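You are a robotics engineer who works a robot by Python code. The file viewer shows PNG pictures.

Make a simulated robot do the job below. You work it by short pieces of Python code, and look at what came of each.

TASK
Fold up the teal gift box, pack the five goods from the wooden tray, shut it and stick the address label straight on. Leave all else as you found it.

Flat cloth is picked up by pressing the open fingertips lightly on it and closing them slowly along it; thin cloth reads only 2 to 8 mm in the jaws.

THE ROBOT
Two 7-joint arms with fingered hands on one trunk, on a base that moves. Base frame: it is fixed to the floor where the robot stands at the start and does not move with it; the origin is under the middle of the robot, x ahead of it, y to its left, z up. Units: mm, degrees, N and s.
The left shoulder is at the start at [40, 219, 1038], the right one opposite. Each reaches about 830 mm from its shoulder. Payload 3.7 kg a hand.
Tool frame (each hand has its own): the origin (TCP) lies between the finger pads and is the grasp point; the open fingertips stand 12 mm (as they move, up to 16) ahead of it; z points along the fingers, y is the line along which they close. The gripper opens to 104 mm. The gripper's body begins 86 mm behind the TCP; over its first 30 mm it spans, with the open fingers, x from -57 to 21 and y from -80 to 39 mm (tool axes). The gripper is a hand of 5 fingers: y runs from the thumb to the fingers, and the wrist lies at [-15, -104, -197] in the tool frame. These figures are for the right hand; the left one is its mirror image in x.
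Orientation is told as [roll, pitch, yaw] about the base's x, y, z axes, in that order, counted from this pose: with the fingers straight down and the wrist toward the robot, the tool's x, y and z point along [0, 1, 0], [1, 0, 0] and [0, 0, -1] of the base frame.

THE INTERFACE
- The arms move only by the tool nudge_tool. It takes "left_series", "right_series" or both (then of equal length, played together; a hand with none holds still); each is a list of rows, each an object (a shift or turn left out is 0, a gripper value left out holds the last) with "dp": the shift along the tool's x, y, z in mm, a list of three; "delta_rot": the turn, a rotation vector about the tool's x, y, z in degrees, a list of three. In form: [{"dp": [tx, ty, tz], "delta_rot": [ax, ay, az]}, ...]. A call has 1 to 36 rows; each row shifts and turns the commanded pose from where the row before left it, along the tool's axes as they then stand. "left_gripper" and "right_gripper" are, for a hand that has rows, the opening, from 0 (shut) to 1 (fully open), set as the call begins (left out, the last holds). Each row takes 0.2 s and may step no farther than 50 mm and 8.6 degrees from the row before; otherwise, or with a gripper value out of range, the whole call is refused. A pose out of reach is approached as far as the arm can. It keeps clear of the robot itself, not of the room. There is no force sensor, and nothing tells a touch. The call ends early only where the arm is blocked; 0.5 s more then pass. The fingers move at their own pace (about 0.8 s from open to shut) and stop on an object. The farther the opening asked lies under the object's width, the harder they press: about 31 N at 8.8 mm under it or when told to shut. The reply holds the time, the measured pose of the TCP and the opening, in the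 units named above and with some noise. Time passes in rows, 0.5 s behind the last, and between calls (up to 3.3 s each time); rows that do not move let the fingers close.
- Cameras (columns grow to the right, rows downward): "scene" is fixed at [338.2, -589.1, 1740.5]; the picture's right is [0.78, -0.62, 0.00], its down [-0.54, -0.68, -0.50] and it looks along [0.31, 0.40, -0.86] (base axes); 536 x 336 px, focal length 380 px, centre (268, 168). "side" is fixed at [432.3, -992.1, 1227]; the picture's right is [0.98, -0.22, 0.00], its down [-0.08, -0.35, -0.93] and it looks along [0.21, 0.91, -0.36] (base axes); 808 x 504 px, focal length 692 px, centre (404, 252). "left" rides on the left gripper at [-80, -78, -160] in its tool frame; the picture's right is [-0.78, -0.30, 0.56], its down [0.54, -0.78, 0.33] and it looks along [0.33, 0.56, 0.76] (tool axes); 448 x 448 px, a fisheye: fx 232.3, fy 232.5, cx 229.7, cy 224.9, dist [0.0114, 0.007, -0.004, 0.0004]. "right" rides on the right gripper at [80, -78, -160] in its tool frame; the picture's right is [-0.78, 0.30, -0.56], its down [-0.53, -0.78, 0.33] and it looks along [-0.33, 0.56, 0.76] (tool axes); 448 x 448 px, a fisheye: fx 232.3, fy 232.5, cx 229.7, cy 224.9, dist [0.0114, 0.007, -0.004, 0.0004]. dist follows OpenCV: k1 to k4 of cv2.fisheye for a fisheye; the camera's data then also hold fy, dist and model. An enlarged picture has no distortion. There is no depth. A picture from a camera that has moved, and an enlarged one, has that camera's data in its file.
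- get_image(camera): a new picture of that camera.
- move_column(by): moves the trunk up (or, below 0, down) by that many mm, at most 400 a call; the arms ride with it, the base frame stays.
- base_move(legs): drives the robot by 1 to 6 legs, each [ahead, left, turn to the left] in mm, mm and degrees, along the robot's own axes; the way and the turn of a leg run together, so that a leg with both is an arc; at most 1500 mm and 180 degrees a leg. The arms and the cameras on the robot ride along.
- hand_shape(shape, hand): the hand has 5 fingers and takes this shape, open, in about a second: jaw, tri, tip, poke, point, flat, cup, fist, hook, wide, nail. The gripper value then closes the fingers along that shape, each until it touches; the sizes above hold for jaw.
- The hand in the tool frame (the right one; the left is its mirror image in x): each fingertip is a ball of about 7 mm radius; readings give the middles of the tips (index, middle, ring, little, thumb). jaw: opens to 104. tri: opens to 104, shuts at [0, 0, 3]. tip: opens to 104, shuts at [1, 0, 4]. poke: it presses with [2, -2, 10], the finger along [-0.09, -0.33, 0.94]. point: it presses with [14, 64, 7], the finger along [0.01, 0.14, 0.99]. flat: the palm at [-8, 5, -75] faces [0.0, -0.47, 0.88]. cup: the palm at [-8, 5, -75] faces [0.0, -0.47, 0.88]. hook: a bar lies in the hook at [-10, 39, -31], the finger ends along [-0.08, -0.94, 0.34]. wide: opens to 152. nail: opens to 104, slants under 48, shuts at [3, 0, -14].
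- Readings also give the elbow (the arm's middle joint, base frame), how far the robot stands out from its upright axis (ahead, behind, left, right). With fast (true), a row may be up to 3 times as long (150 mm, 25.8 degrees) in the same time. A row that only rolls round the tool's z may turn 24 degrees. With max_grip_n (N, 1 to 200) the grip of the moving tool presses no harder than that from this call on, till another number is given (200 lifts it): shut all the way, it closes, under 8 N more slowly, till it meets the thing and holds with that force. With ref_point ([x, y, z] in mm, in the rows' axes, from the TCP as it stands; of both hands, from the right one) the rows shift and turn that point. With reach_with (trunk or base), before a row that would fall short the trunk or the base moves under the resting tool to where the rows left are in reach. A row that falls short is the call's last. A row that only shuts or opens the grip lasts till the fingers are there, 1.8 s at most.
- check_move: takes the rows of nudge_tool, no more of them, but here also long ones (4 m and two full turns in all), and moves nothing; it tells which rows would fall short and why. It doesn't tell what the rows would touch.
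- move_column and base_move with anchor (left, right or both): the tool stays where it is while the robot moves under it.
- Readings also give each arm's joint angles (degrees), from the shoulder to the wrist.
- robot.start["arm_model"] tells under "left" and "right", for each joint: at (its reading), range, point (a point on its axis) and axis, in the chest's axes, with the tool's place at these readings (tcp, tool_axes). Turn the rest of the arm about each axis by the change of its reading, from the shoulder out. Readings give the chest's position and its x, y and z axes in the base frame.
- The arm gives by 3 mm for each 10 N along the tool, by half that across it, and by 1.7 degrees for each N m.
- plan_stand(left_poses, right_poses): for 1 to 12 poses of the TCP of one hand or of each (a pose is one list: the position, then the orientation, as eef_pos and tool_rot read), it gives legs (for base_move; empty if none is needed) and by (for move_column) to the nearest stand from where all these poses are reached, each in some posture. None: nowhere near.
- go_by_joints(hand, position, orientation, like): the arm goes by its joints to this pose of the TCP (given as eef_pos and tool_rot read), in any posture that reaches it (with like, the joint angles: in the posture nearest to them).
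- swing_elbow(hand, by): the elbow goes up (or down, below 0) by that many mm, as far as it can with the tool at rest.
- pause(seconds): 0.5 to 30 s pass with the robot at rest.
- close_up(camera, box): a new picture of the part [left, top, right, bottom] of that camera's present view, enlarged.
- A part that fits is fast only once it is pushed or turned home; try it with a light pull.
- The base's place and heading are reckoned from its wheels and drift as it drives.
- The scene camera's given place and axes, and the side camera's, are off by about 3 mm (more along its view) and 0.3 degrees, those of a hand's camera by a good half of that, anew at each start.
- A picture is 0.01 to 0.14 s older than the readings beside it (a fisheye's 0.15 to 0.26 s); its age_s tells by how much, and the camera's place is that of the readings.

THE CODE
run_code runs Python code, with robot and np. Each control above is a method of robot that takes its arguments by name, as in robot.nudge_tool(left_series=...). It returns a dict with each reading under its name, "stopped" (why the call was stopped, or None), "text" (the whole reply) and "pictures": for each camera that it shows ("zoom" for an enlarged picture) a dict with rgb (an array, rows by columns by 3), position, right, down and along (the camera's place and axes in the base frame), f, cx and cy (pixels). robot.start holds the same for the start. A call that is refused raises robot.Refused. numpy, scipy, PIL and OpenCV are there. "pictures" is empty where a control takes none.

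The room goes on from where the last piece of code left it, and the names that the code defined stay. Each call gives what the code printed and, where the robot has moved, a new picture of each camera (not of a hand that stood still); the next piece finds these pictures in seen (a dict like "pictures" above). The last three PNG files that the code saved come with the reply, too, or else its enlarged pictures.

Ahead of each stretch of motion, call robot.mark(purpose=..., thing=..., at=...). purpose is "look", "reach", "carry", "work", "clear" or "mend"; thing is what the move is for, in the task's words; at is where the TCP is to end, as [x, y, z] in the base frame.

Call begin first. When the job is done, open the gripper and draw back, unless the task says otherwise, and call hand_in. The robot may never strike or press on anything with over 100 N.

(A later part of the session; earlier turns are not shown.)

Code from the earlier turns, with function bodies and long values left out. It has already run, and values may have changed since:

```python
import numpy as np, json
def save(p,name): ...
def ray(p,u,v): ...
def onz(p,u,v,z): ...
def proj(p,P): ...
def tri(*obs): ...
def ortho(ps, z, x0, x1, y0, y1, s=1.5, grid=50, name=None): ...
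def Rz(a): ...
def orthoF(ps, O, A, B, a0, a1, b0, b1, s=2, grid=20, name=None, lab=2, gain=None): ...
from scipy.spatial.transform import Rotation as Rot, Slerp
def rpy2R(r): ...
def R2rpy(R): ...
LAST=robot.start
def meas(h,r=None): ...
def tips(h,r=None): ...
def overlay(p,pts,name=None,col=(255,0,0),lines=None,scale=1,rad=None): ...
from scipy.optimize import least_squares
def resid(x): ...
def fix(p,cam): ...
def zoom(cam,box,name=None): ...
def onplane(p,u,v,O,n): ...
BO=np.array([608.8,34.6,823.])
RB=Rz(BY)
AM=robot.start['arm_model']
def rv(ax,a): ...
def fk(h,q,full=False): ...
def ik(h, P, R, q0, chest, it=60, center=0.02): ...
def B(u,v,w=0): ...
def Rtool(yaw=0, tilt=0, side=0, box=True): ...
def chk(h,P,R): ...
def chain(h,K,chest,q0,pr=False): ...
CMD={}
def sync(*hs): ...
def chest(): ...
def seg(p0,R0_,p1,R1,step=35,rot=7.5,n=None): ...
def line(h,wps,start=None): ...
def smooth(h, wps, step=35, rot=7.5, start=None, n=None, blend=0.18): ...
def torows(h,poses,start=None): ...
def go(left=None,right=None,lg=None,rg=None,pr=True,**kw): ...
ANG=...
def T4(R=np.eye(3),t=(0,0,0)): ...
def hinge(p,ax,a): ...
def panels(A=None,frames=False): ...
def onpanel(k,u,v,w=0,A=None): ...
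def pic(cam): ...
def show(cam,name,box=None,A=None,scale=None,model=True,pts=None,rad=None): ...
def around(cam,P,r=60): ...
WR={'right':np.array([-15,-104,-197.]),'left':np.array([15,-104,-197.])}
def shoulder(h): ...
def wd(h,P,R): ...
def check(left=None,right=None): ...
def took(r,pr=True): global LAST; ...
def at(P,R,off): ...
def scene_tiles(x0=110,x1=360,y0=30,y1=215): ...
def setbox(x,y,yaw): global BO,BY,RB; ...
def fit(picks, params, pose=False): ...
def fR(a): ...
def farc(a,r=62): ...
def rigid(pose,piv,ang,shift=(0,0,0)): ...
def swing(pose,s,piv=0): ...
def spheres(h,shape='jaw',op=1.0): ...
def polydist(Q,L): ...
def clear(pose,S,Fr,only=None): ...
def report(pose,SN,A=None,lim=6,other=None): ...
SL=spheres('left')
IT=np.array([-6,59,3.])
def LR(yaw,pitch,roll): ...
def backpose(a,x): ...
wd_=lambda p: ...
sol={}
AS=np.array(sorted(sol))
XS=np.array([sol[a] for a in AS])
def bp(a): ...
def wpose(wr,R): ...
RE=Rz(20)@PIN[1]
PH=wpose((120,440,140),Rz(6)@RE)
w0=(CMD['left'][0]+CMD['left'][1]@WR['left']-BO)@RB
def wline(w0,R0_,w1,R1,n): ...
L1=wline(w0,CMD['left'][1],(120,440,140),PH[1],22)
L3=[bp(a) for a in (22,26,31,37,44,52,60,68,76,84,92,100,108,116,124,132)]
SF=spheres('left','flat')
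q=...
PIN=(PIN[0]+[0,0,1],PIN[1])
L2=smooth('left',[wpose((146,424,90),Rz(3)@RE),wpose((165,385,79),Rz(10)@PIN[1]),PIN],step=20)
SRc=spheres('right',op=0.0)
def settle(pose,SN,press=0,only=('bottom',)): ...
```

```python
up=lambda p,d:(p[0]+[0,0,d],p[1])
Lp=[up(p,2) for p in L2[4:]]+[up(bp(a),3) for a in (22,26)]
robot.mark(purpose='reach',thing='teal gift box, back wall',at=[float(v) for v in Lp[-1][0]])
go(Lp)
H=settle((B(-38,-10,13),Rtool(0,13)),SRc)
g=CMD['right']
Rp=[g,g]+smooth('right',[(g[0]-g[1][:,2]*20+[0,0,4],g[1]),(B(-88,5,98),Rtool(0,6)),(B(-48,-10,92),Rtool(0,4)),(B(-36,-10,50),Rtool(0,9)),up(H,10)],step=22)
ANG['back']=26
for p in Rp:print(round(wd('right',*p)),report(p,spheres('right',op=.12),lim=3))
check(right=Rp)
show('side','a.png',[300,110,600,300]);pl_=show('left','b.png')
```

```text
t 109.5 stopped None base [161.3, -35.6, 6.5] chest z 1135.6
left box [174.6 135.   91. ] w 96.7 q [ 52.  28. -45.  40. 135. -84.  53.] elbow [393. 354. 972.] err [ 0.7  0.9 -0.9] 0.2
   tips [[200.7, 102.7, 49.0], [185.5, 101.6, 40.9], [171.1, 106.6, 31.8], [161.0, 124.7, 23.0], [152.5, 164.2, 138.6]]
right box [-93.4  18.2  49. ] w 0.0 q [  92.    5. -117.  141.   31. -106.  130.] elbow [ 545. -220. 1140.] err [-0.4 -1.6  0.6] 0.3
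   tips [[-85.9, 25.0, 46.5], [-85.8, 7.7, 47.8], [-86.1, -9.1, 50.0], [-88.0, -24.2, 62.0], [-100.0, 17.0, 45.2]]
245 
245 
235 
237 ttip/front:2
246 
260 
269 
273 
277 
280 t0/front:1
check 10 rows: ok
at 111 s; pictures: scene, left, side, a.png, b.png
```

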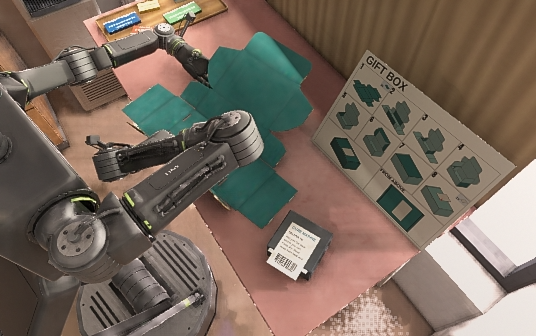

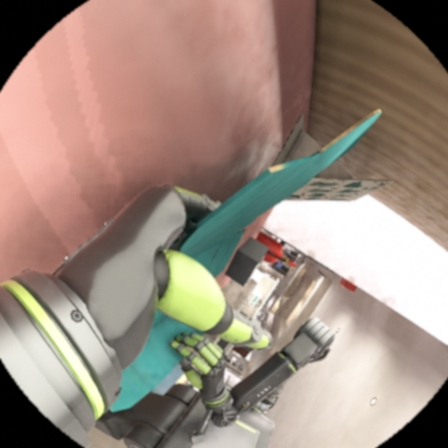

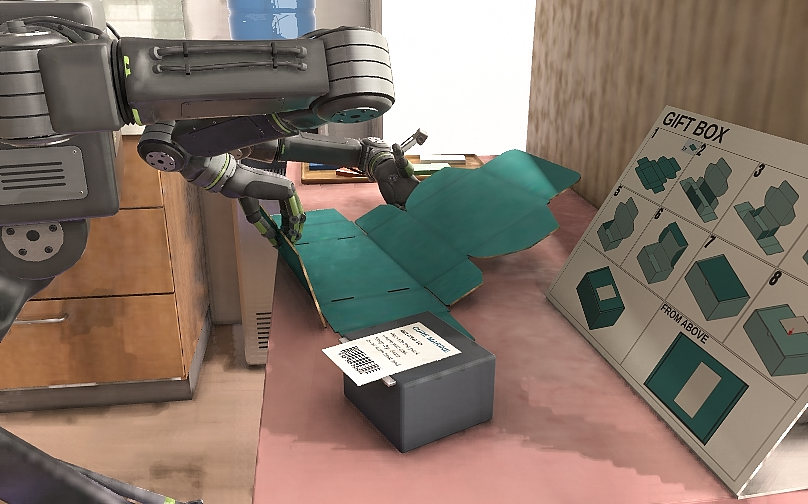

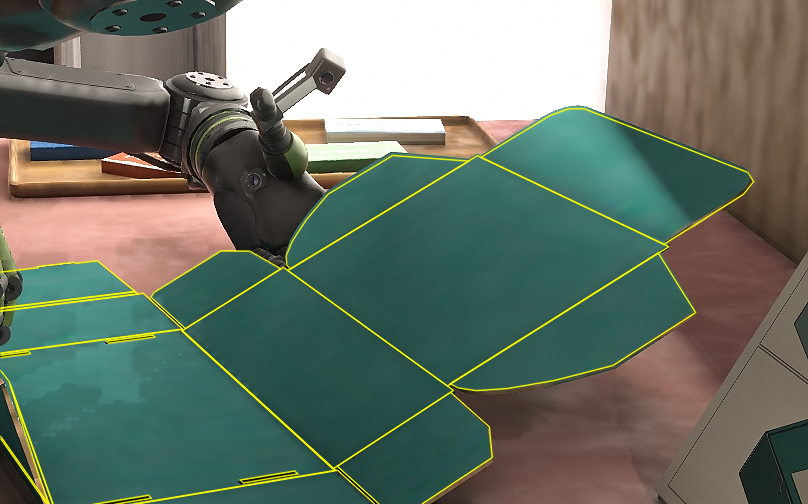

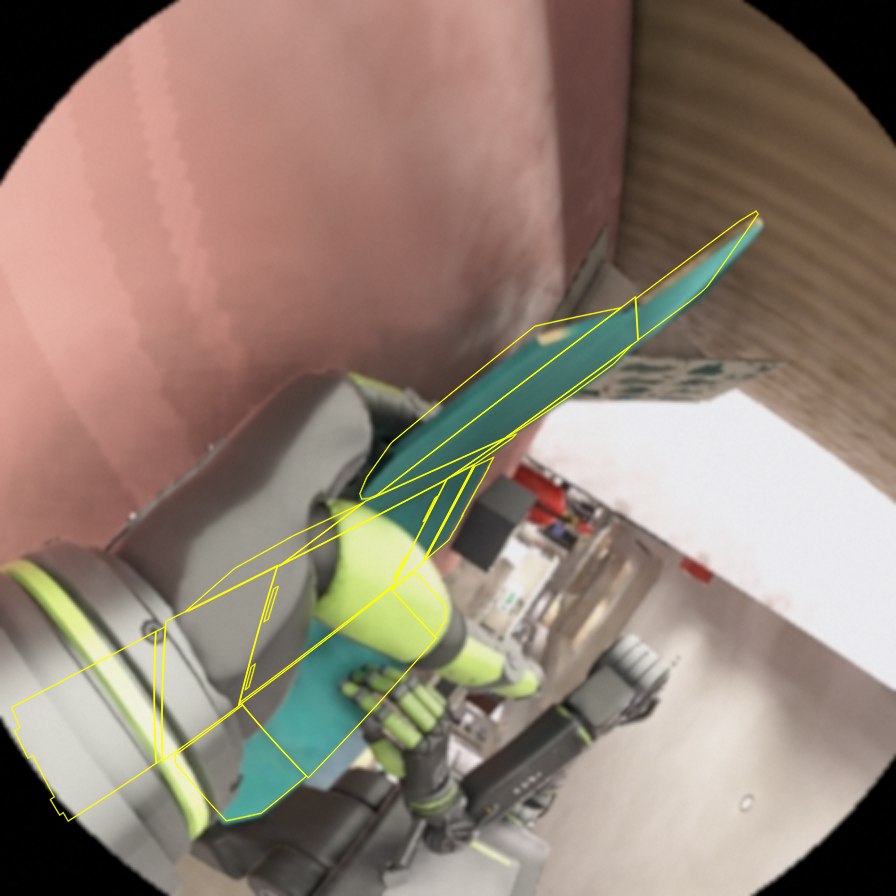

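```python
def elbowfam(h,pose,q0,steps=60,d=3):
    ch=chest();lo,hi=np.array(AM[h]['range']).T;out=[]
    q0,e,_=ik(h,*pose,q0,ch,center=0)
    for sg in(1,-1):
        q=q0.copy();pn=None
        for i in range(steps):
            p,r,pts,axs=fk(h,q,True);J=np.vstack([np.cross(axs,p-pts).T,200*axs.T]);n=np.linalg.svd(J)[2][-1]
            if pn is None:n=n*sg*np.sign(n[0]+1e-9)
            elif n@pn<0:n=-n
            pn=n;q,e,pts=ik(h,*pose,q+n*d,ch,it=18,center=0)
            if e>1 or np.minimum(q-lo,hi-q).min()<1:break
            out.append((sg*(i+1),q.copy(),pts.copy()))
    return sorted(out,key=lambda t:t[0])
def armS(pts):
    S=[[*(pts[1]*(1-t)+pts[3]*t),52] for t in(.3,.5,.7)]+[[*pts[3],75]]+[[*(pts[3]*(1-t)+pts[5]*t),45] for t in(.25,.45,.65,.85)]
    return np.array(S)
def armclear(pts,As):
    S=armS(pts);m={}
    for A in As:
        for k,d in clear((np.zeros(3),np.eye(3)),S,panels(A,True)).items():m[k]=min(m.get(k,999),d.min())
    k=min(m,key=m.get);return k,round(m[k])
for i,q,pts in elbowfam('right',H,np.array(LAST['right_joint angles']))[::4]:
    print(i,q.round(),pts[3].round(),armclear(pts,[{'back':a} for a in range(80,131,10)]))
```

```text
-60 [ -2.  -3. -42. 132. -31. -89.  25.] [ 228. -211.  820.] ('tuck', 80)
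-56 [  3.   2. -46. 132. -29. -93.  32.] [ 259. -237.  820.] ('tuck', 77)
-52 [  9.   7. -51. 132. -25. -96.  39.] [ 290. -259.  825.] ('tuck', 73)
-48 [ 14.  11. -55. 132. -22. -99.  46.] [ 321. -278.  835.] ('tuck', 69)
-44 [  20.   15.  -60.  132.  -18. -102.   53.] [ 352. -294.  848.] ('tuck', 65)
-40 [  26.   18.  -66.  132.  -14. -104.   60.] [ 380. -306.  865.] ('table', -30)
-36 [  33.   20.  -71.  132.  -10. -105.   67.] [ 407. -315.  884.] ('table', -11)
-32 [  39.   22.  -77.  132.   -5. -106.   74.] [ 432. -321.  906.] ('table', 11)
-28 [  46.   23.  -83.  132.   -1. -106.   81.] [ 455. -324.  929.] ('table', 34)
-24 [  52.   23.  -89.  132.    3. -106.   88.] [ 476. -324.  954.] ('tuck', 41)
-20 [  59.   23.  -95.  132.    7. -106.   94.] [ 494. -321.  981.] ('tuck', 32)
-16 [  66.   22. -100.  132.   11. -105.  101.] [ 510. -315. 1010.] ('tuck', 21)
-12 [  72.   21. -106.  132.   15. -103.  108.] [ 524. -306. 1039.] ('tuck', 11)
-8 [  79.   19. -112.  132.   19. -101.  115.] [ 534. -294. 1070.] ('tuck', 1)
-4 [  85.   16. -118.  132.   23.  -98.  121.] [ 542. -279. 1101.] ('tuck', -9)
1 [  93.   12. -124.  132.   27.  -94.  130.] [ 545. -255. 1140.] ('tuck', -18)
5 [  99.    7. -129.  132.   30.  -91.  137.] [ 544. -233. 1171.] ('tuck', -22)
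9 [ 104.    3. -133.  132.   33.  -87.  143.] [ 537. -207. 1201.] ('tuck', -19)
13 [ 109.   -3. -137.  132.   35.  -82.  150.] [ 526. -180. 1228.] ('tuck', -12)
17 [ 114.   -9. -141.  132.   37.  -77.  157.] [ 509. -150. 1251.] ('tuck', -4)
21 [ 119.  -15. -144.  132.   38.  -72.  164.] [ 489. -120. 1271.] ('tuck', 5)
at 111 s; pictures: none, as the robot has not moved
```

```python
robot.mark(purpose='reach',thing='teal gift box, bottom',at=[float(v) for v in H[0]])
go(right=Rp,rg=0.12,max_grip_n=200)
took(robot.swing_elbow(hand='right',by=float(1003-LAST['right_elbow'][2])))
go(right=line('right',[(H[0]-[0,0,8],H[1],5)]),rg=0.03)
pr_=show('right','c.png');show('side','a.png',[240,110,600,350])
```

```text
t 115.2 stopped None base [161.3, -35.6, 6.5] chest z 1135.2
left box [174.9 135.1  91.2] w 96.2 q [ 52.  29. -45.  40. 135. -84.  53.] elbow [395. 354. 971.] err [ 1.   1.1 -0.7] 0.2
   tips [[199.6, 102.3, 48.1], [184.0, 101.6, 41.4], [171.3, 106.7, 32.0], [160.7, 125.4, 22.8], [152.8, 164.5, 138.8]]
right box [-38.9 -11.6  23.7] w 15.1 q [  89.   14. -118.  134.   26.  -99.  124.] elbow [ 541. -276. 1118.] err [-0.9 -1.6  0.5] 0.4
   tips [[-25.6, -6.3, 23.4], [-25.4, -22.8, 22.7], [-26.3, -40.2, 27.1], [-26.8, -53.1, 38.8], [-53.1, -11.6, 18.3]]
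t 116.8 stopped None base [161.3, -35.6, 6.5] chest z 1137.5
left box [174.7 134.6  91.1] w 96.2 q [ 52.  28. -45.  39. 135. -84.  53.] elbow [399. 352. 974.] err [ 0.8  0.5 -0.8] 0.3
   tips [[199.3, 101.7, 48.0], [183.8, 101.0, 41.3], [171.0, 106.2, 31.9], [160.5, 124.9, 22.7], [152.6, 163.9, 138.7]]
right box [-39.6 -12.1  23.4] w 15.1 q [  64.   22.  -97.  133.   11. -107.   98.] elbow [ 506. -317. 1001.] err [-1.6 -2.1  0.2] 0.3
   tips [[-26.3, -6.8, 23.1], [-26.1, -23.3, 22.4], [-27.0, -40.7, 26.8], [-27.5, -53.6, 38.5], [-53.8, -12.1, 18.1]]
t 118.3 stopped None base [161.3, -35.6, 6.5] chest z 1137.4
left box [174.4 134.9  91.2] w 95.5 q [ 52.  28. -45.  39. 135. -84.  52.] elbow [395. 353. 973.] err [ 0.5  0.8 -0.7] 0.2
   tips [[199.7, 102.1, 49.5], [183.6, 101.5, 41.3], [170.9, 106.6, 31.9], [160.3, 125.3, 22.8], [152.3, 164.1, 138.9]]
right box [-40.7 -10.5   8.6] w 5.9 q [  62.   22.  -99.  132.    8. -105.   99.] elbow [ 507. -317.  993.] err [-2.7 -0.5  3.4] 0.4
   tips [[-33.0, -5.3, 8.0], [-35.5, -21.6, 8.2], [-31.3, -37.8, 9.6], [-33.3, -52.8, 22.6], [-40.9, -10.8, 9.4]]
at 120 s; pictures: scene, right, side, c.png, a.png
```

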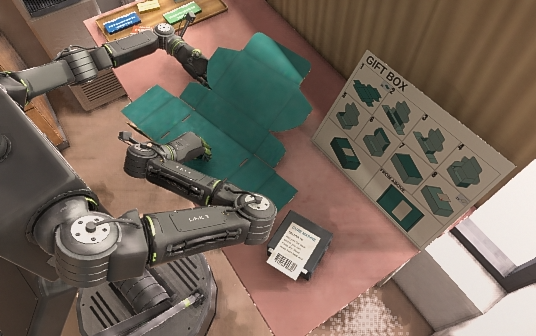

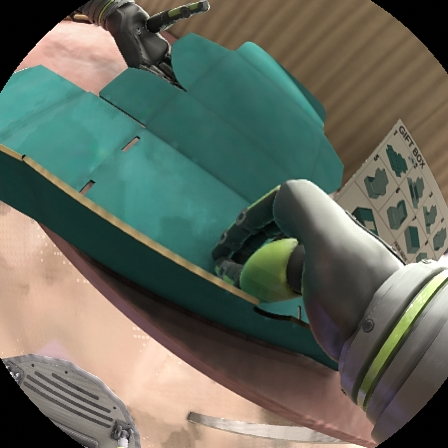

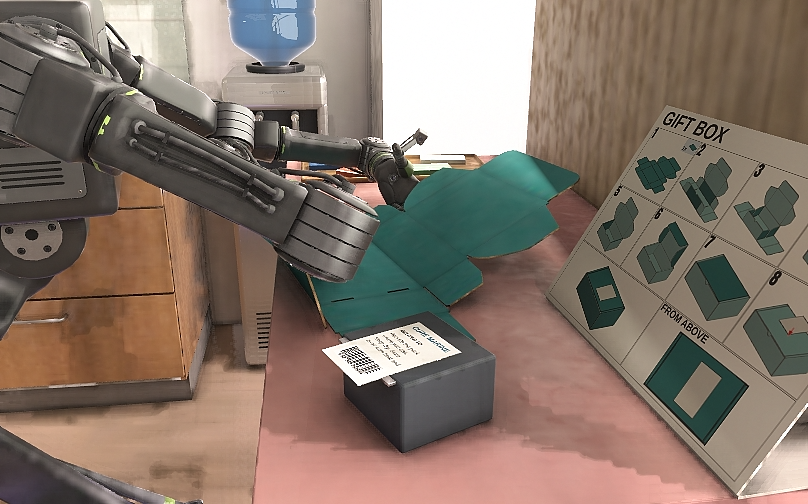

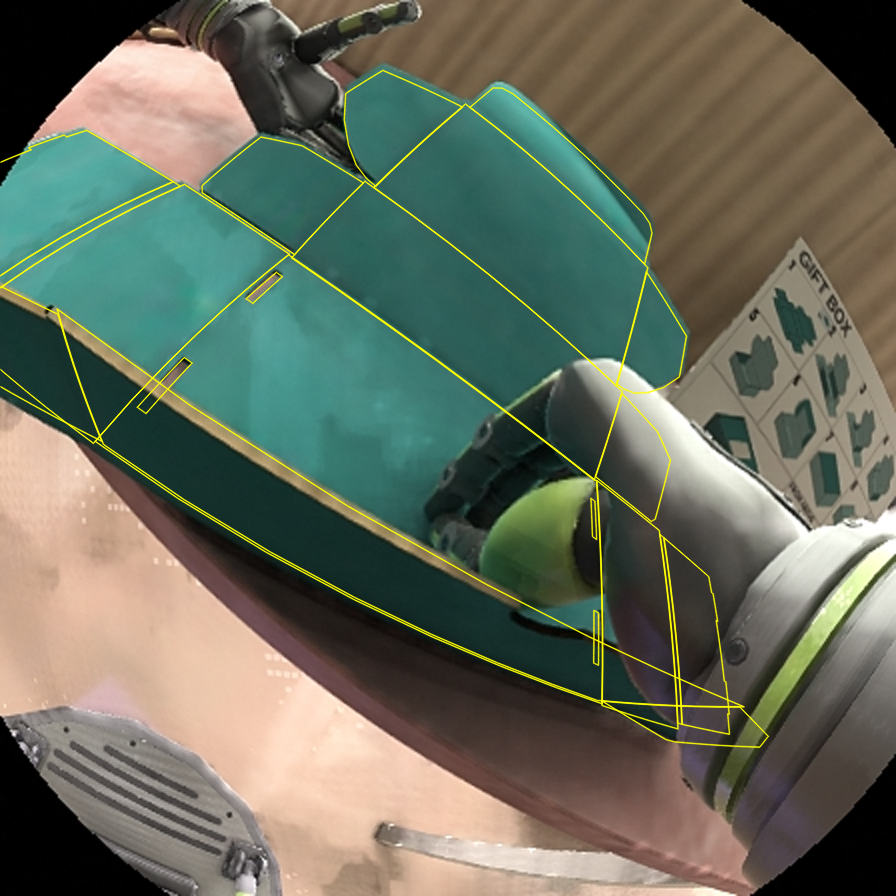

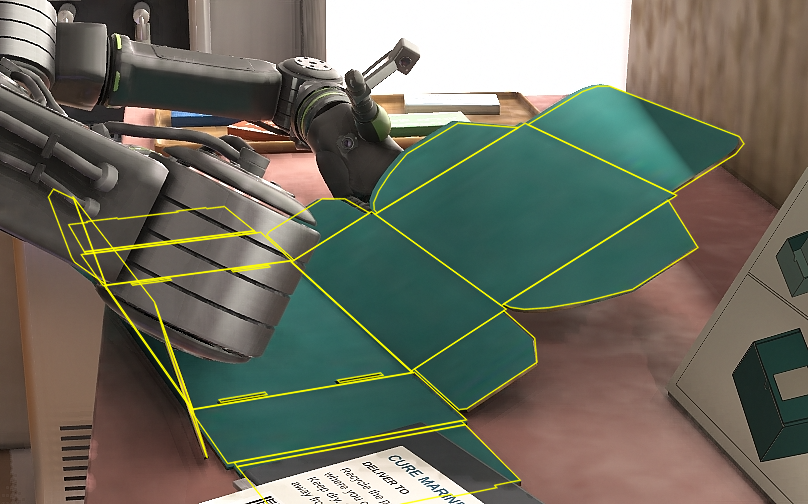

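```python
def path(fn,a0,a1,h,step=14,rot=7,n=200):
    aa=np.linspace(a0,a1,n);P=[fn(a) for a in aa];p,R=P[0];out=[];L=[0]
    for A,Bq in zip(P,P[1:]):L.append(L[-1]+max(np.linalg.norm(Bq[0]-A[0])/step,np.degrees(Rot.from_matrix(Bq[1]@A[1].T).magnitude())/rot))
    N=int(np.ceil(L[-1]));return [fn(np.interp(t,L,aa)) for t in np.linspace(0,L[-1],N+1)[1:]]
Lp=path(lambda a:up(bp(a),2),26,90,'left')
Rp=[up(CMD['right'],-1),up(CMD['right'],-2)]
robot.mark(purpose='work',thing='teal gift box, back wall',at=[float(v) for v in bp(129)[0]])
print(len(Lp))
if check(Lp,Rp):
    go(Lp,Rp);ANG['back']=88;ANG['lid']=0
    pr_=show('right','c.png');ps_=show('side','a.png',[240,40,600,350]);show('scene','b.png',[100,10,330,215])
```

```text
16
check 16 rows: ok
t 124.8 stopped None base [161.3, -35.6, 6.5] chest z 1137.3
left box [ 67.7 154.5  78.5] w 93.0 q [ 59.  36. -51.  69. 110. -92. -12.] elbow [ 390.  389. 1013.] err [ 1.4  0.1 -0.7] 0.3
   tips [[85.4, 106.2, 69.7], [98.6, 107.3, 56.0], [110.7, 115.3, 47.9], [129.0, 128.5, 49.2], [40.4, 205.9, 89.1]]
right box [-37.  -10.5  13.3] w 4.9 q [  62.   22.  -98.  132.    9. -105.   98.] elbow [ 499. -318.  998.] err [ 1.  -0.5 10.1] 0.7
   tips [[-27.1, -4.6, 11.8], [-27.4, -22.2, 10.4], [-27.6, -37.9, 14.1], [-29.6, -53.0, 27.0], [-46.7, -9.4, 7.4]]
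at 127 s; pictures: scene, right, left, side, c.png, a.png, b.png
```

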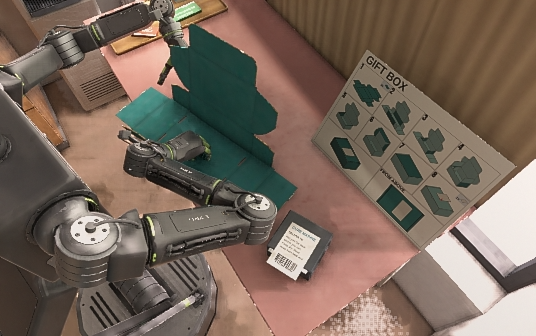

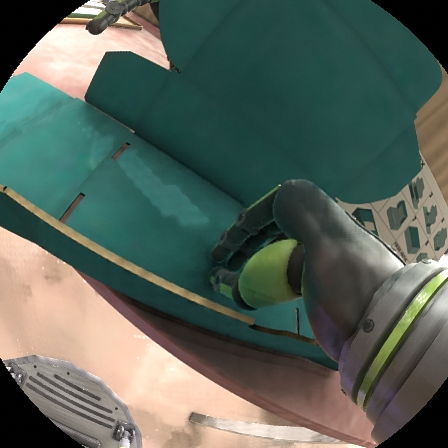

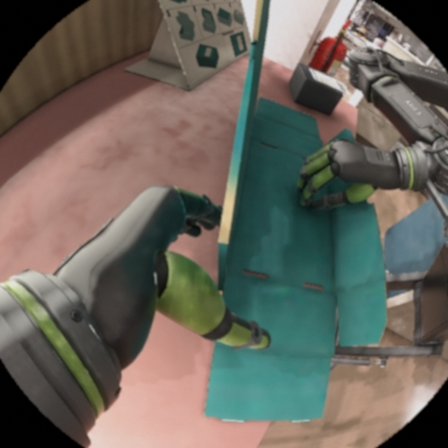

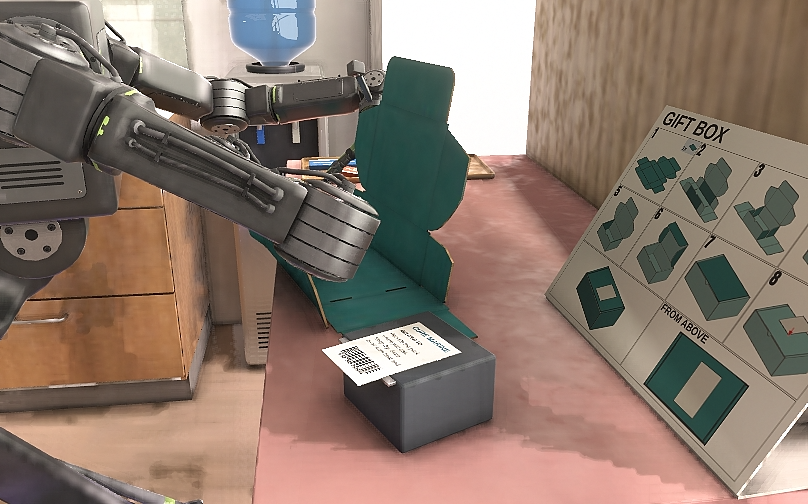

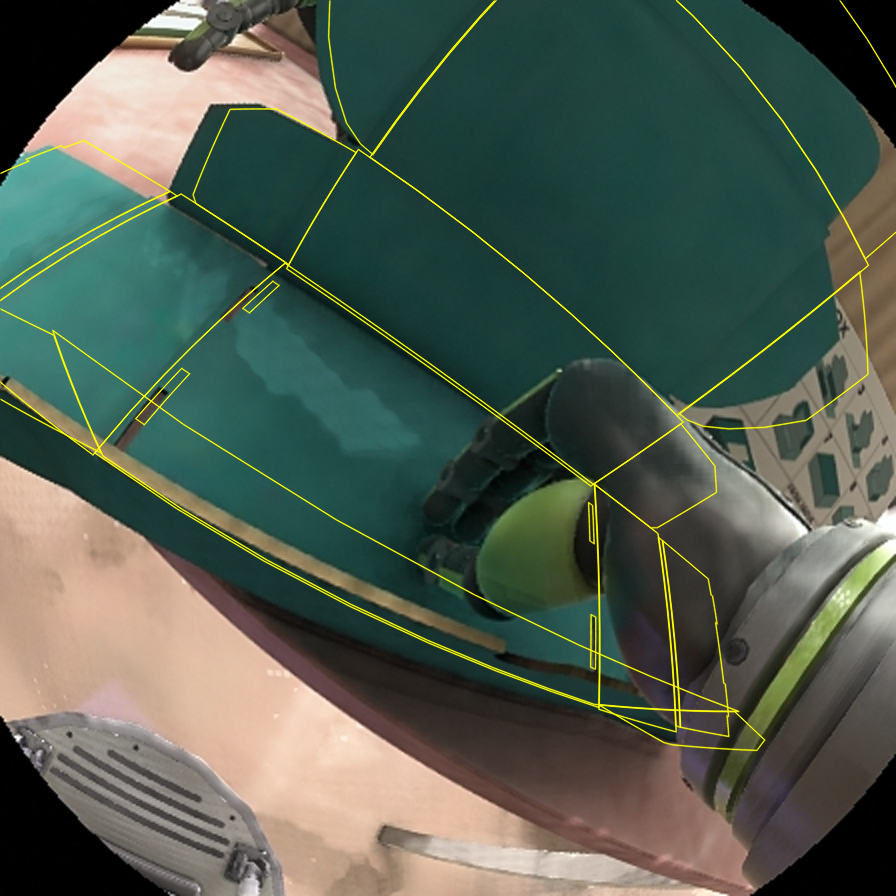

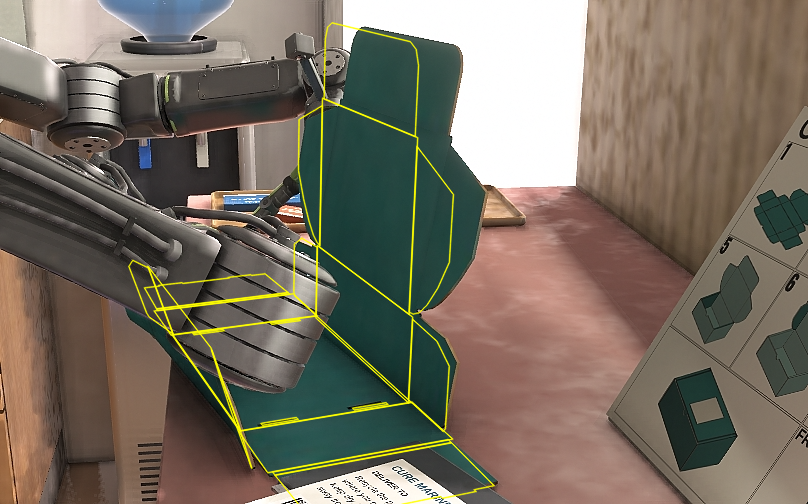

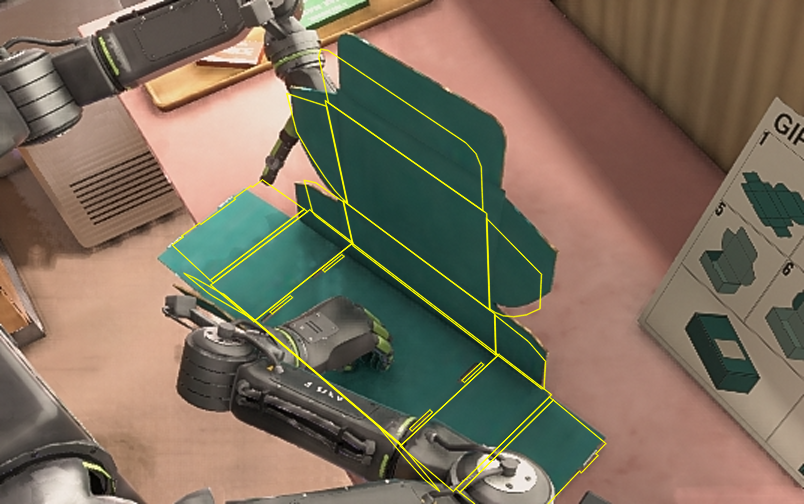

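```python
sc=zoom('scene',[100,10,330,215]);k=1.5
ANG['back']=82
fit([(sc,(251/k,190/k),'inL',(73,292,0)),(sc,(158/k,258/k),'inL',(-73,292,0)),(sc,(606/k,441/k),'inR',(73,-292,0)),(sc,(558/k,249/k),'dustR',(282,-186,0)),(sc,(296/k,183/k),'ebL',(142,197,0)),
(pr_,(241/2,303/2),'bottom',(42,119.3,0)),(pr_,(141/2,417/2),'bottom',(-42,119.3,0)),(pr_,(210/2,104/2),'ebL',(142,197,0)),(pr_,(50/2,146/2),'inL',(73,292,0)),(ps_,(487,193),'dustR',(282,-186,0)),(ps_,(452,143),'lid',(314,-115,0)),(ps_,(278,421),'bottom',(-42,-119.3,0)),(pr_,(505/2,643/2),'front',(-160,11,0)),(pr_,(8/2,378/2),'front',(-160,122.3,0))],['back','lid','front'],True)
print(((tips('left')-BO)@RB).round(1),((tips('right')-BO)@RB).round(1))
show('left','a.png');show('scene','b.png',[100,10,330,215])
for a in (120,125,129,132):print(a,report(meas('right'),SRc,{'back':a},lim=4))
```

```text
{'back': np.float64(80.2), 'lid': np.float64(-3.4), 'front': np.float64(75.0)} [555.4   7.4 823. ] 12.53 res [6.3 2.1 3.7 2.9 1.  1.5 1.5 2.5 2.3 0.4 3.7 2.3 0.5 1.6]
[[ 99.1 100.6  69.7]
 [112.4 101.1  56. ]
 [124.8 108.5  47.9]
 [143.7 120.9  49.2]
 [ 58.7 202.2  89.1]] [[-18.3  -4.9  11.8]
 [-19.4 -22.5  10.4]
 [-20.3 -38.1  14.1]
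 [-23.  -53.1  27. ]
 [-38.1  -8.8   7.4]]
120 itip/bottom:4 mtip/bottom:3 ttip/bottom:0 ttip/table:3
125 itip/bottom:4 mtip/bottom:3 ttip/bottom:0 ttip/table:3
129 itip/bottom:4 mtip/bottom:3 ttip/bottom:0 m0/lid:2 ttip/table:3
132 itip/bottom:4 mtip/bottom:3 ttip/bottom:0 i0/lid:-2 m0/lid:-5 palm/lid:-1 r0/lid:-1 ttip/table:3
at 131 s; pictures: a.png, b.png
```

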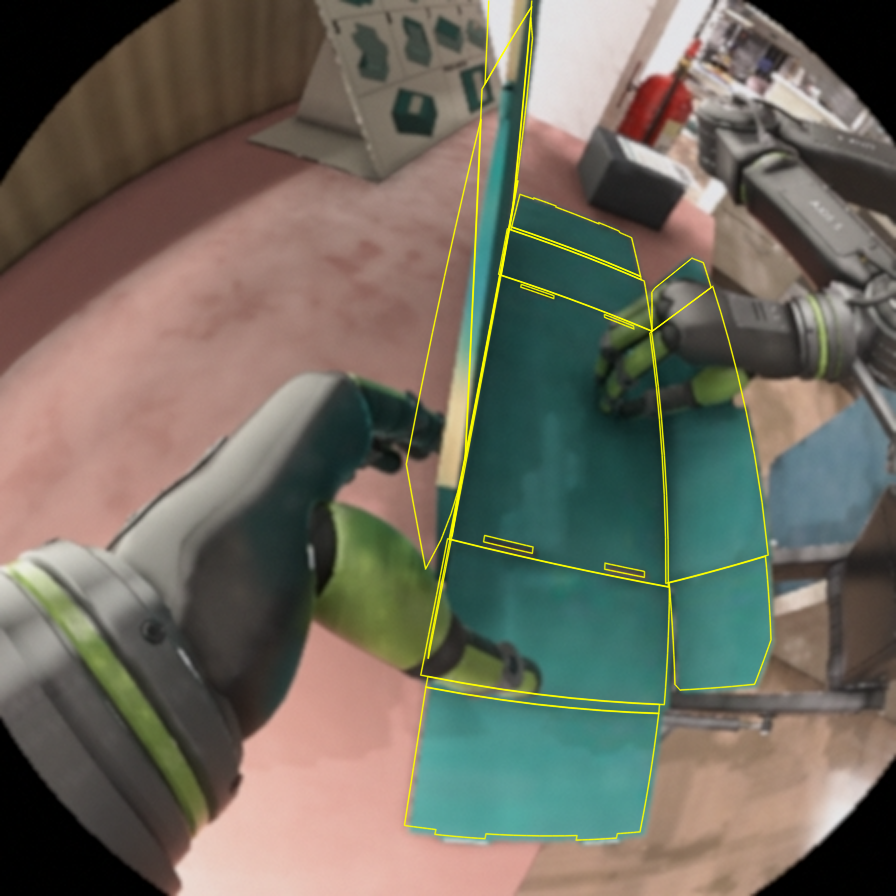

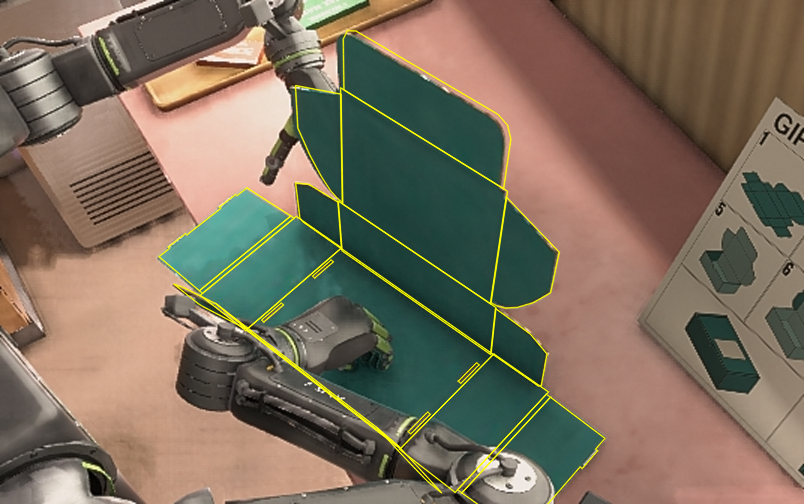

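```python
ANG['lid']=-1
Lp=line('left',[bp(88)+(12,)])+path(bp,88,133,'left',step=11)
if check(Lp):
    go(Lp);ANG['back']=127
    pr_=show('left','c.png');ps_=show('side','a.png',[200,40,560,350]);sc=show('scene','b.png',[100,10,330,215])
```

```text
check 8 rows: ok
t 135.3 stopped None base [161.3, -35.5, 6.5] chest z 1138.4
left box [ 15.9 155.5  64.8] w 93.6 q [ 49.  50. -50.  97. 106. -78.  -3.] elbow [ 320.  441. 1006.] err [1.4 1.6 0.3] 1.0
   tips [[34.8, 108.9, 56.9], [50.1, 109.4, 44.9], [63.1, 117.8, 38.7], [81.4, 132.5, 43.9], [-13.3, 206.1, 73.6]]
right box [-30.1  -7.9  14.1] w 2.9 q [  62.   22.  -98.  132.    9. -105.   98.] elbow [ 502. -322.  996.] err [-0.7  1.8 10.9] 0.7
   tips [[-19.9, -2.5, 12.6], [-21.1, -20.1, 11.2], [-21.9, -35.7, 14.9], [-24.6, -50.7, 27.8], [-37.1, -7.8, 9.3]]
at 138 s; pictures: scene, left, side, c.png, a.png, b.png
```

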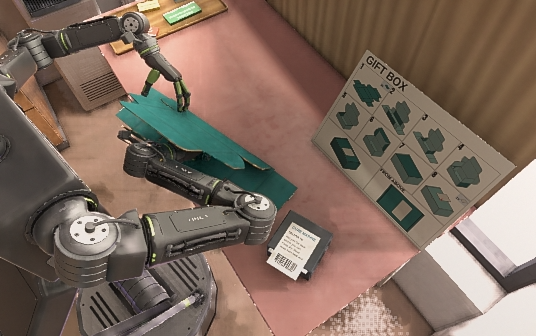

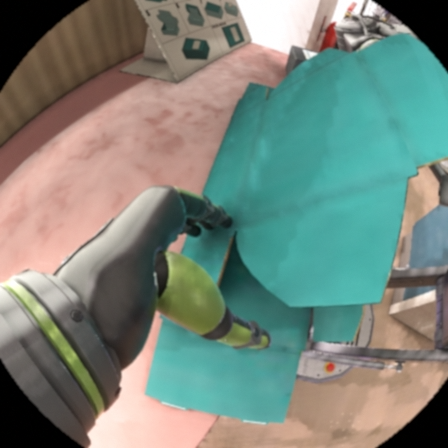

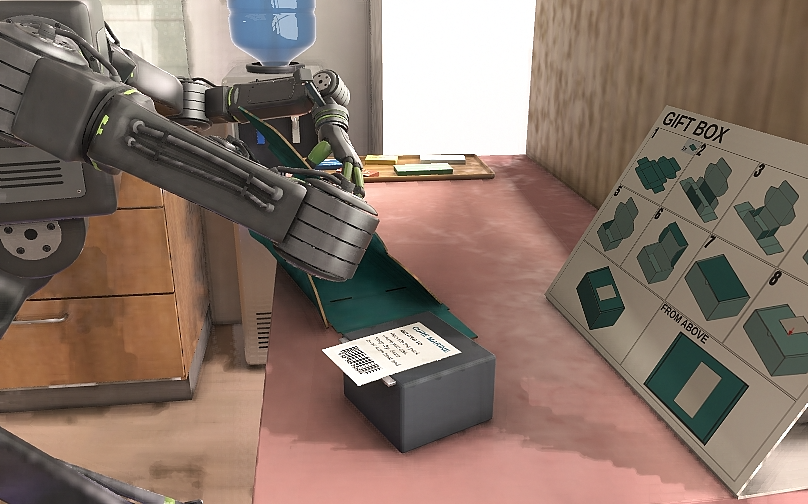

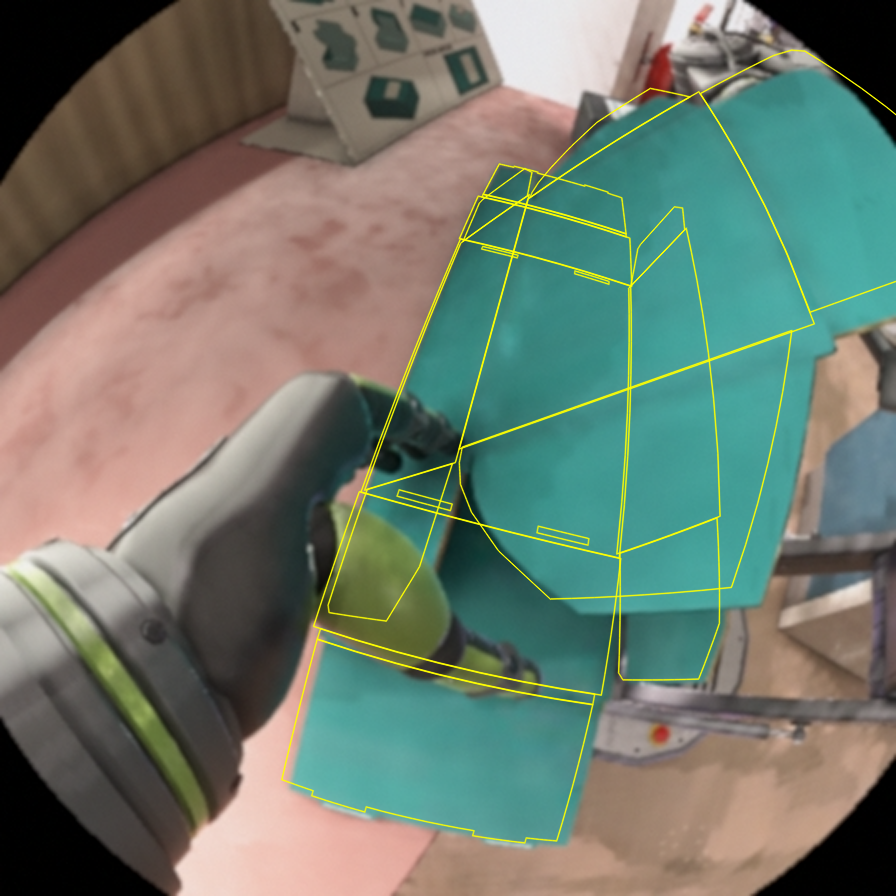

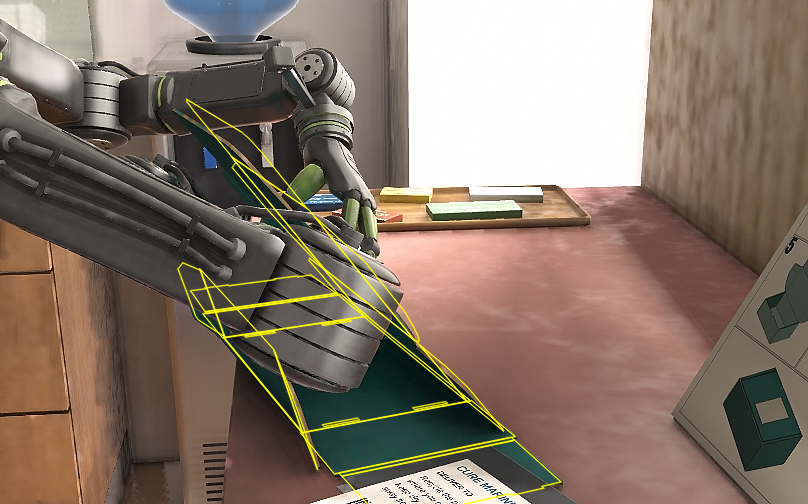

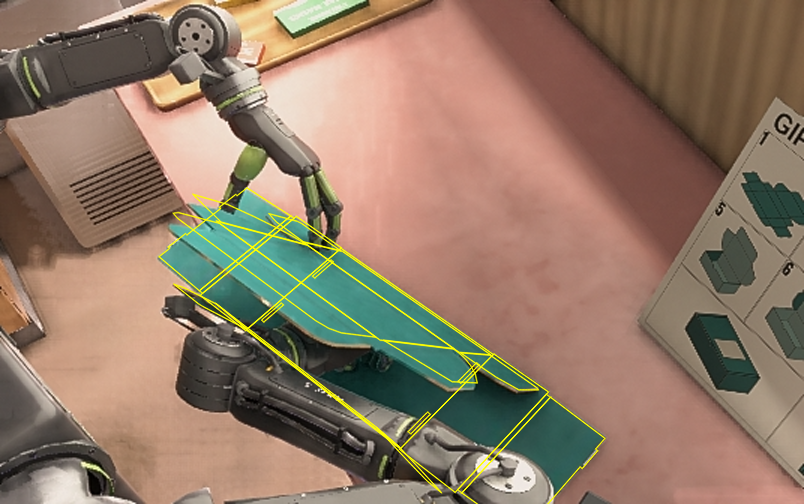

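```python
Rcur=CMD['left'][1]
def bq(a,v=100,r=68,R=None): return at(onpanel('back',79+r,v,-11,{'back':a}),R,IT)
RE1=LR(-55,52,-20)
sl=Slerp([0,1],Rot.from_matrix([Rcur,RE1]))
def retf(t):
    a=128-t*68;return bq(a,100+70*max(0,t-.55)/.45,68-14*max(0,t-.55)/.45,sl(t).as_matrix())
Lp=path(retf,0,1,'left',step=16)
for t in np.linspace(.1,1,7):print(round(128-t*68),round(wd_(retf(t))),report(retf(t),SL,{'back':max(64,128-t*68)},lim=3))
if check(Lp):
    robot.mark(purpose='reach',thing='teal gift box, left back ear',at=[float(v) for v in Lp[-1][0]])
    go(Lp);ANG['back']=64
    pr_=show('right','c.png');ps_=show('side','a.png',[240,40,600,350]);sc=show('scene','b.png',[100,10,330,215])
```

```text
121 451 itip/back:0 mtip/back:2
111 465 itip/back:0
101 480 itip/back:0
91 496 i2/back:3 itip/back:1
80 514 itip/back:1 i2/ebL:2 itip/ebL:0
70 532 i2/ebL:1 itip/ebL:0
60 548 
check 8 rows: ok
t 142.2 stopped None base [161.3, -35.6, 6.5] chest z 1138.3
left box [ 88.6 223.1  46.4] w 93.9 q [ 53.  42. -48.  60. 115. -94. -17.] elbow [ 357.  413. 1005.] err [ 1.6  1.  -2.6] 0.5
   tips [[115.4, 172.0, 38.5], [122.2, 178.1, 23.2], [132.3, 186.8, 13.3], [149.6, 203.5, 12.4], [56.8, 271.8, 57.2]]
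right box [-29.7  -9.6  13.4] w 5.6 q [  62.   22.  -98.  132.    9. -105.   98.] elbow [ 502. -322.  996.] err [-0.3  0.2 10.2] 0.5
   tips [[-19.5, -4.1, 11.9], [-22.2, -21.4, 11.0], [-21.6, -37.3, 14.2], [-24.3, -52.3, 27.1], [-38.0, -9.0, 9.3]]
at 144 s; pictures: scene, left, side, c.png, a.png, b.png
```

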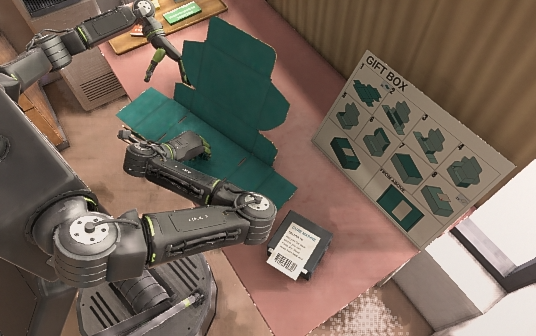

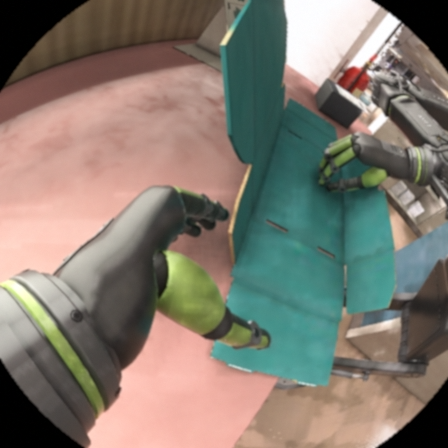

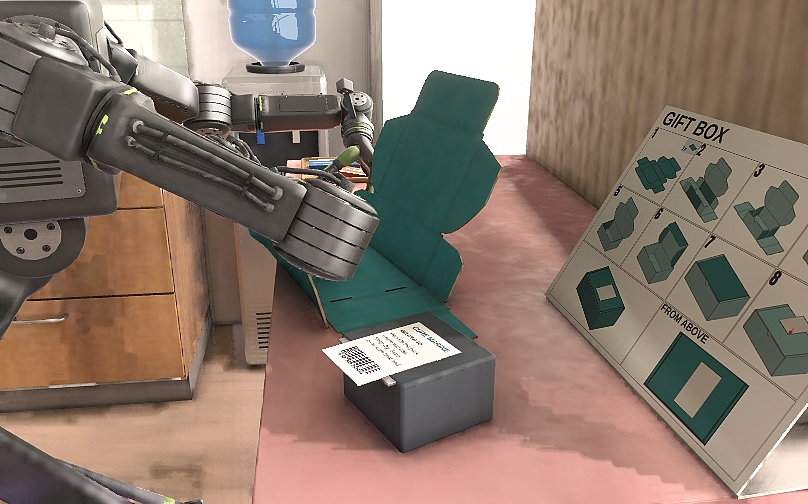

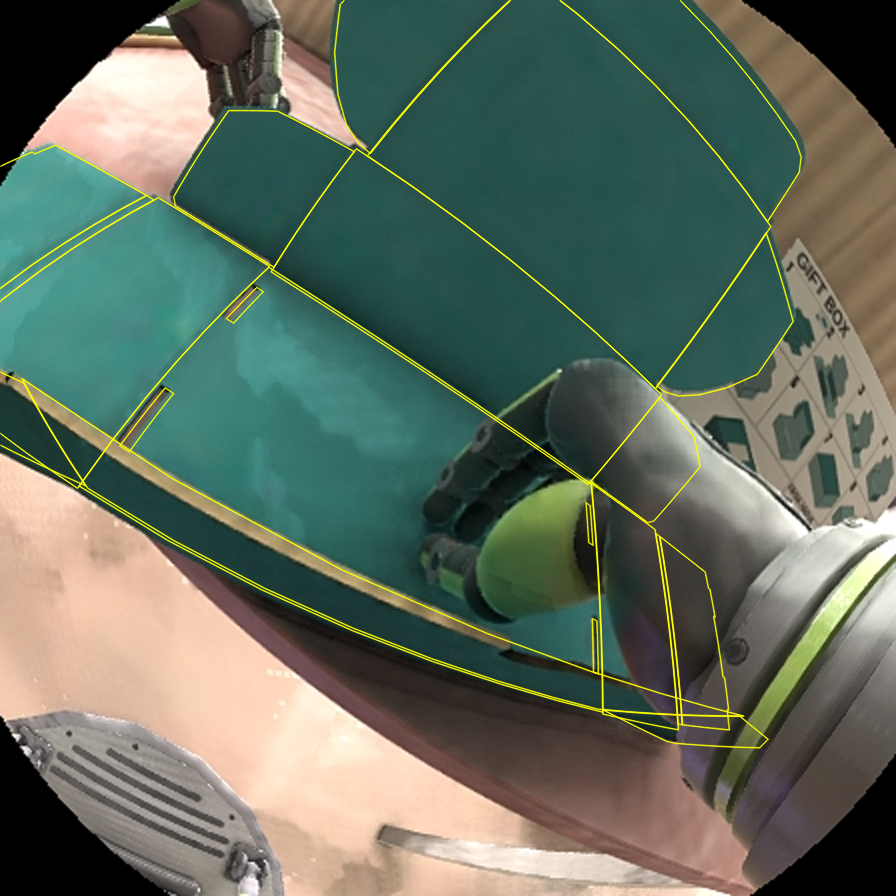

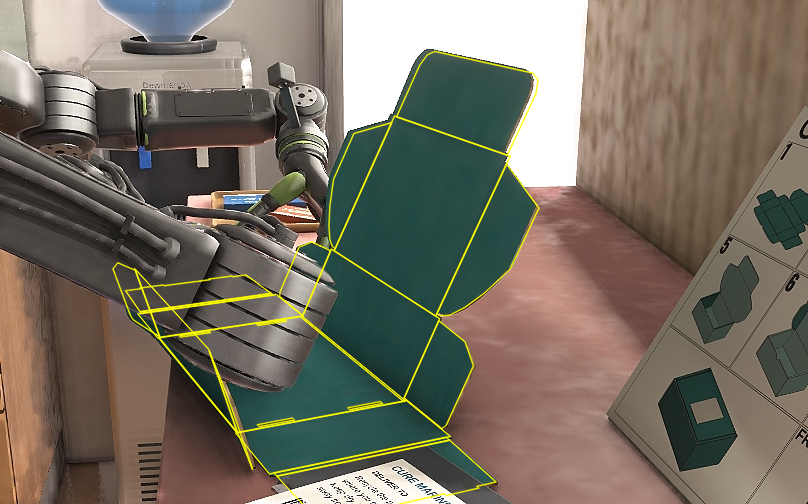

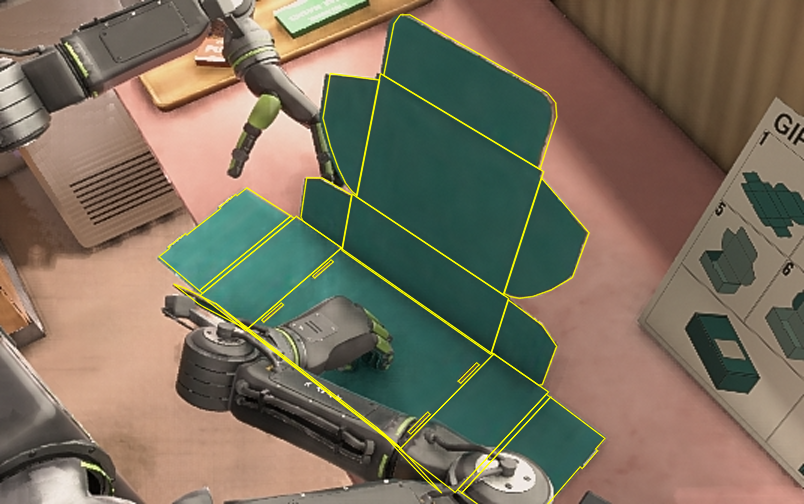

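```python
ANG.update(back=64.5,lid=-1)
def other(h,SN): return (meas(h),SN)
def optpose(h,SN,fn,x0,As,contact,touch,wts,marg=6,oth=None,extra=None,dmax=585):
    # fn(x)->pose ; contact panel may be touched by the spheres in touch
    Frs=[panels(A,True) for A in As];sh=shoulder(h);x0=np.array(x0,float)
    if oth is not None:Q=oth[0][0]+oth[1][0][:,:3]@oth[0][1].T
    def cost(x):
        p=fn(x);e=[]
        for j,Fr in enumerate(Frs):
            for k,d in clear(p,SN[0],Fr).items():
                if k in contact:
                    if j>0:continue
                    m=np.where(np.isin(SN[1],touch),0,3)
                else:m=marg
                e.append(np.sqrt((np.maximum(m-d,0)**2).sum()+1e-9))
        if oth is not None:
            P=p[0]+SN[0][:,:3]@p[1].T;d=(np.linalg.norm(P[:,None]-Q[None],axis=-1)-oth[1][0][:,3]).min(1)-SN[0][:,3]
            e.append(np.sqrt((np.maximum(22-d,0)**2).sum()+1e-9))
        w=np.linalg.norm(p[0]+p[1]@WR[h]-sh)
        e+=[max(0,w-dmax),max(0,250-w),*(np.array(wts)*(x-x0))]
        if extra:e+=extra(x,p)
        return np.array(e)
    return least_squares(cost,x0,diff_step=1e-3,x_scale=10,max_nfev=50).x
TOUCH=['itip','mtip','i2','m2','rtip','r2']
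def earB(e,x,a=72): return at(onpanel('ebL',79+x[3],122.3+x[4],-11,{'back':a,'ebL':e}),LR(*x[:3]),IT)
xs={};x=np.array([-55,52,-20,48,56.])
oR=other('right',SRc)
for e in (0,15,30,45,60,75,90,105,118,130):
    x=optpose('left',SL,lambda y:earB(e,y),x,[{'back':72,'ebL':e},{'back':64,'ebL':e},{'back':86,'ebL':e}],['ebL'],TOUCH,[.08,.08,.08,.1,.1],oth=oR,extra=lambda y,p:[.3*(y[3]-45),.4*(y[4]-58)])
    xs[e]=x;p=earB(e,x);print(e,x.round(),round(wd_(p)),((p[0]+p[1]@IT-BO)@RB).round(),report(p,SL,{'back':72,'ebL':e},lim=4,other=oR))
```

```text
0 [-55.  52. -20.  45.  58.] 540 [102. 180.  39.] i2/ebL:1 itip/ebL:1
15 [-55.  52. -20.  45.  58.] 525 [ 87. 181.  43.] i2/ebL:3 itip/ebL:1
30 [-55.  52. -20.  45.  58.] 510 [ 73. 177.  48.] i2/ebL:4 itip/ebL:1
45 [-55.  52. -20.  45.  58.] 495 [ 60. 170.  52.] itip/ebL:0
60 [-55.  52. -20.  45.  58.] 481 [ 50. 160.  55.] itip/ebL:1
75 [-55.  52. -20.  45.  58.] 470 [ 42. 146.  58.] itip/ebL:1
90 [-55.  51. -20.  45.  58.] 463 [ 38. 132.  59.] itip/ebL:0
105 [-48.  51. -15.  45.  58.] 425 [ 37. 116.  59.] itip/ebL:0 m2/ebL:3
118 [-37.  49. -11.  45.  58.] 378 [ 40. 103.  58.] itip/ebL:1 m2/ebL:3
130 [-26.  50.  -5.  45.  58.] 326 [45. 92. 57.] itip/ebL:0 m2/ebL:2
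at 144 s; pictures: none, as the robot has not moved
```

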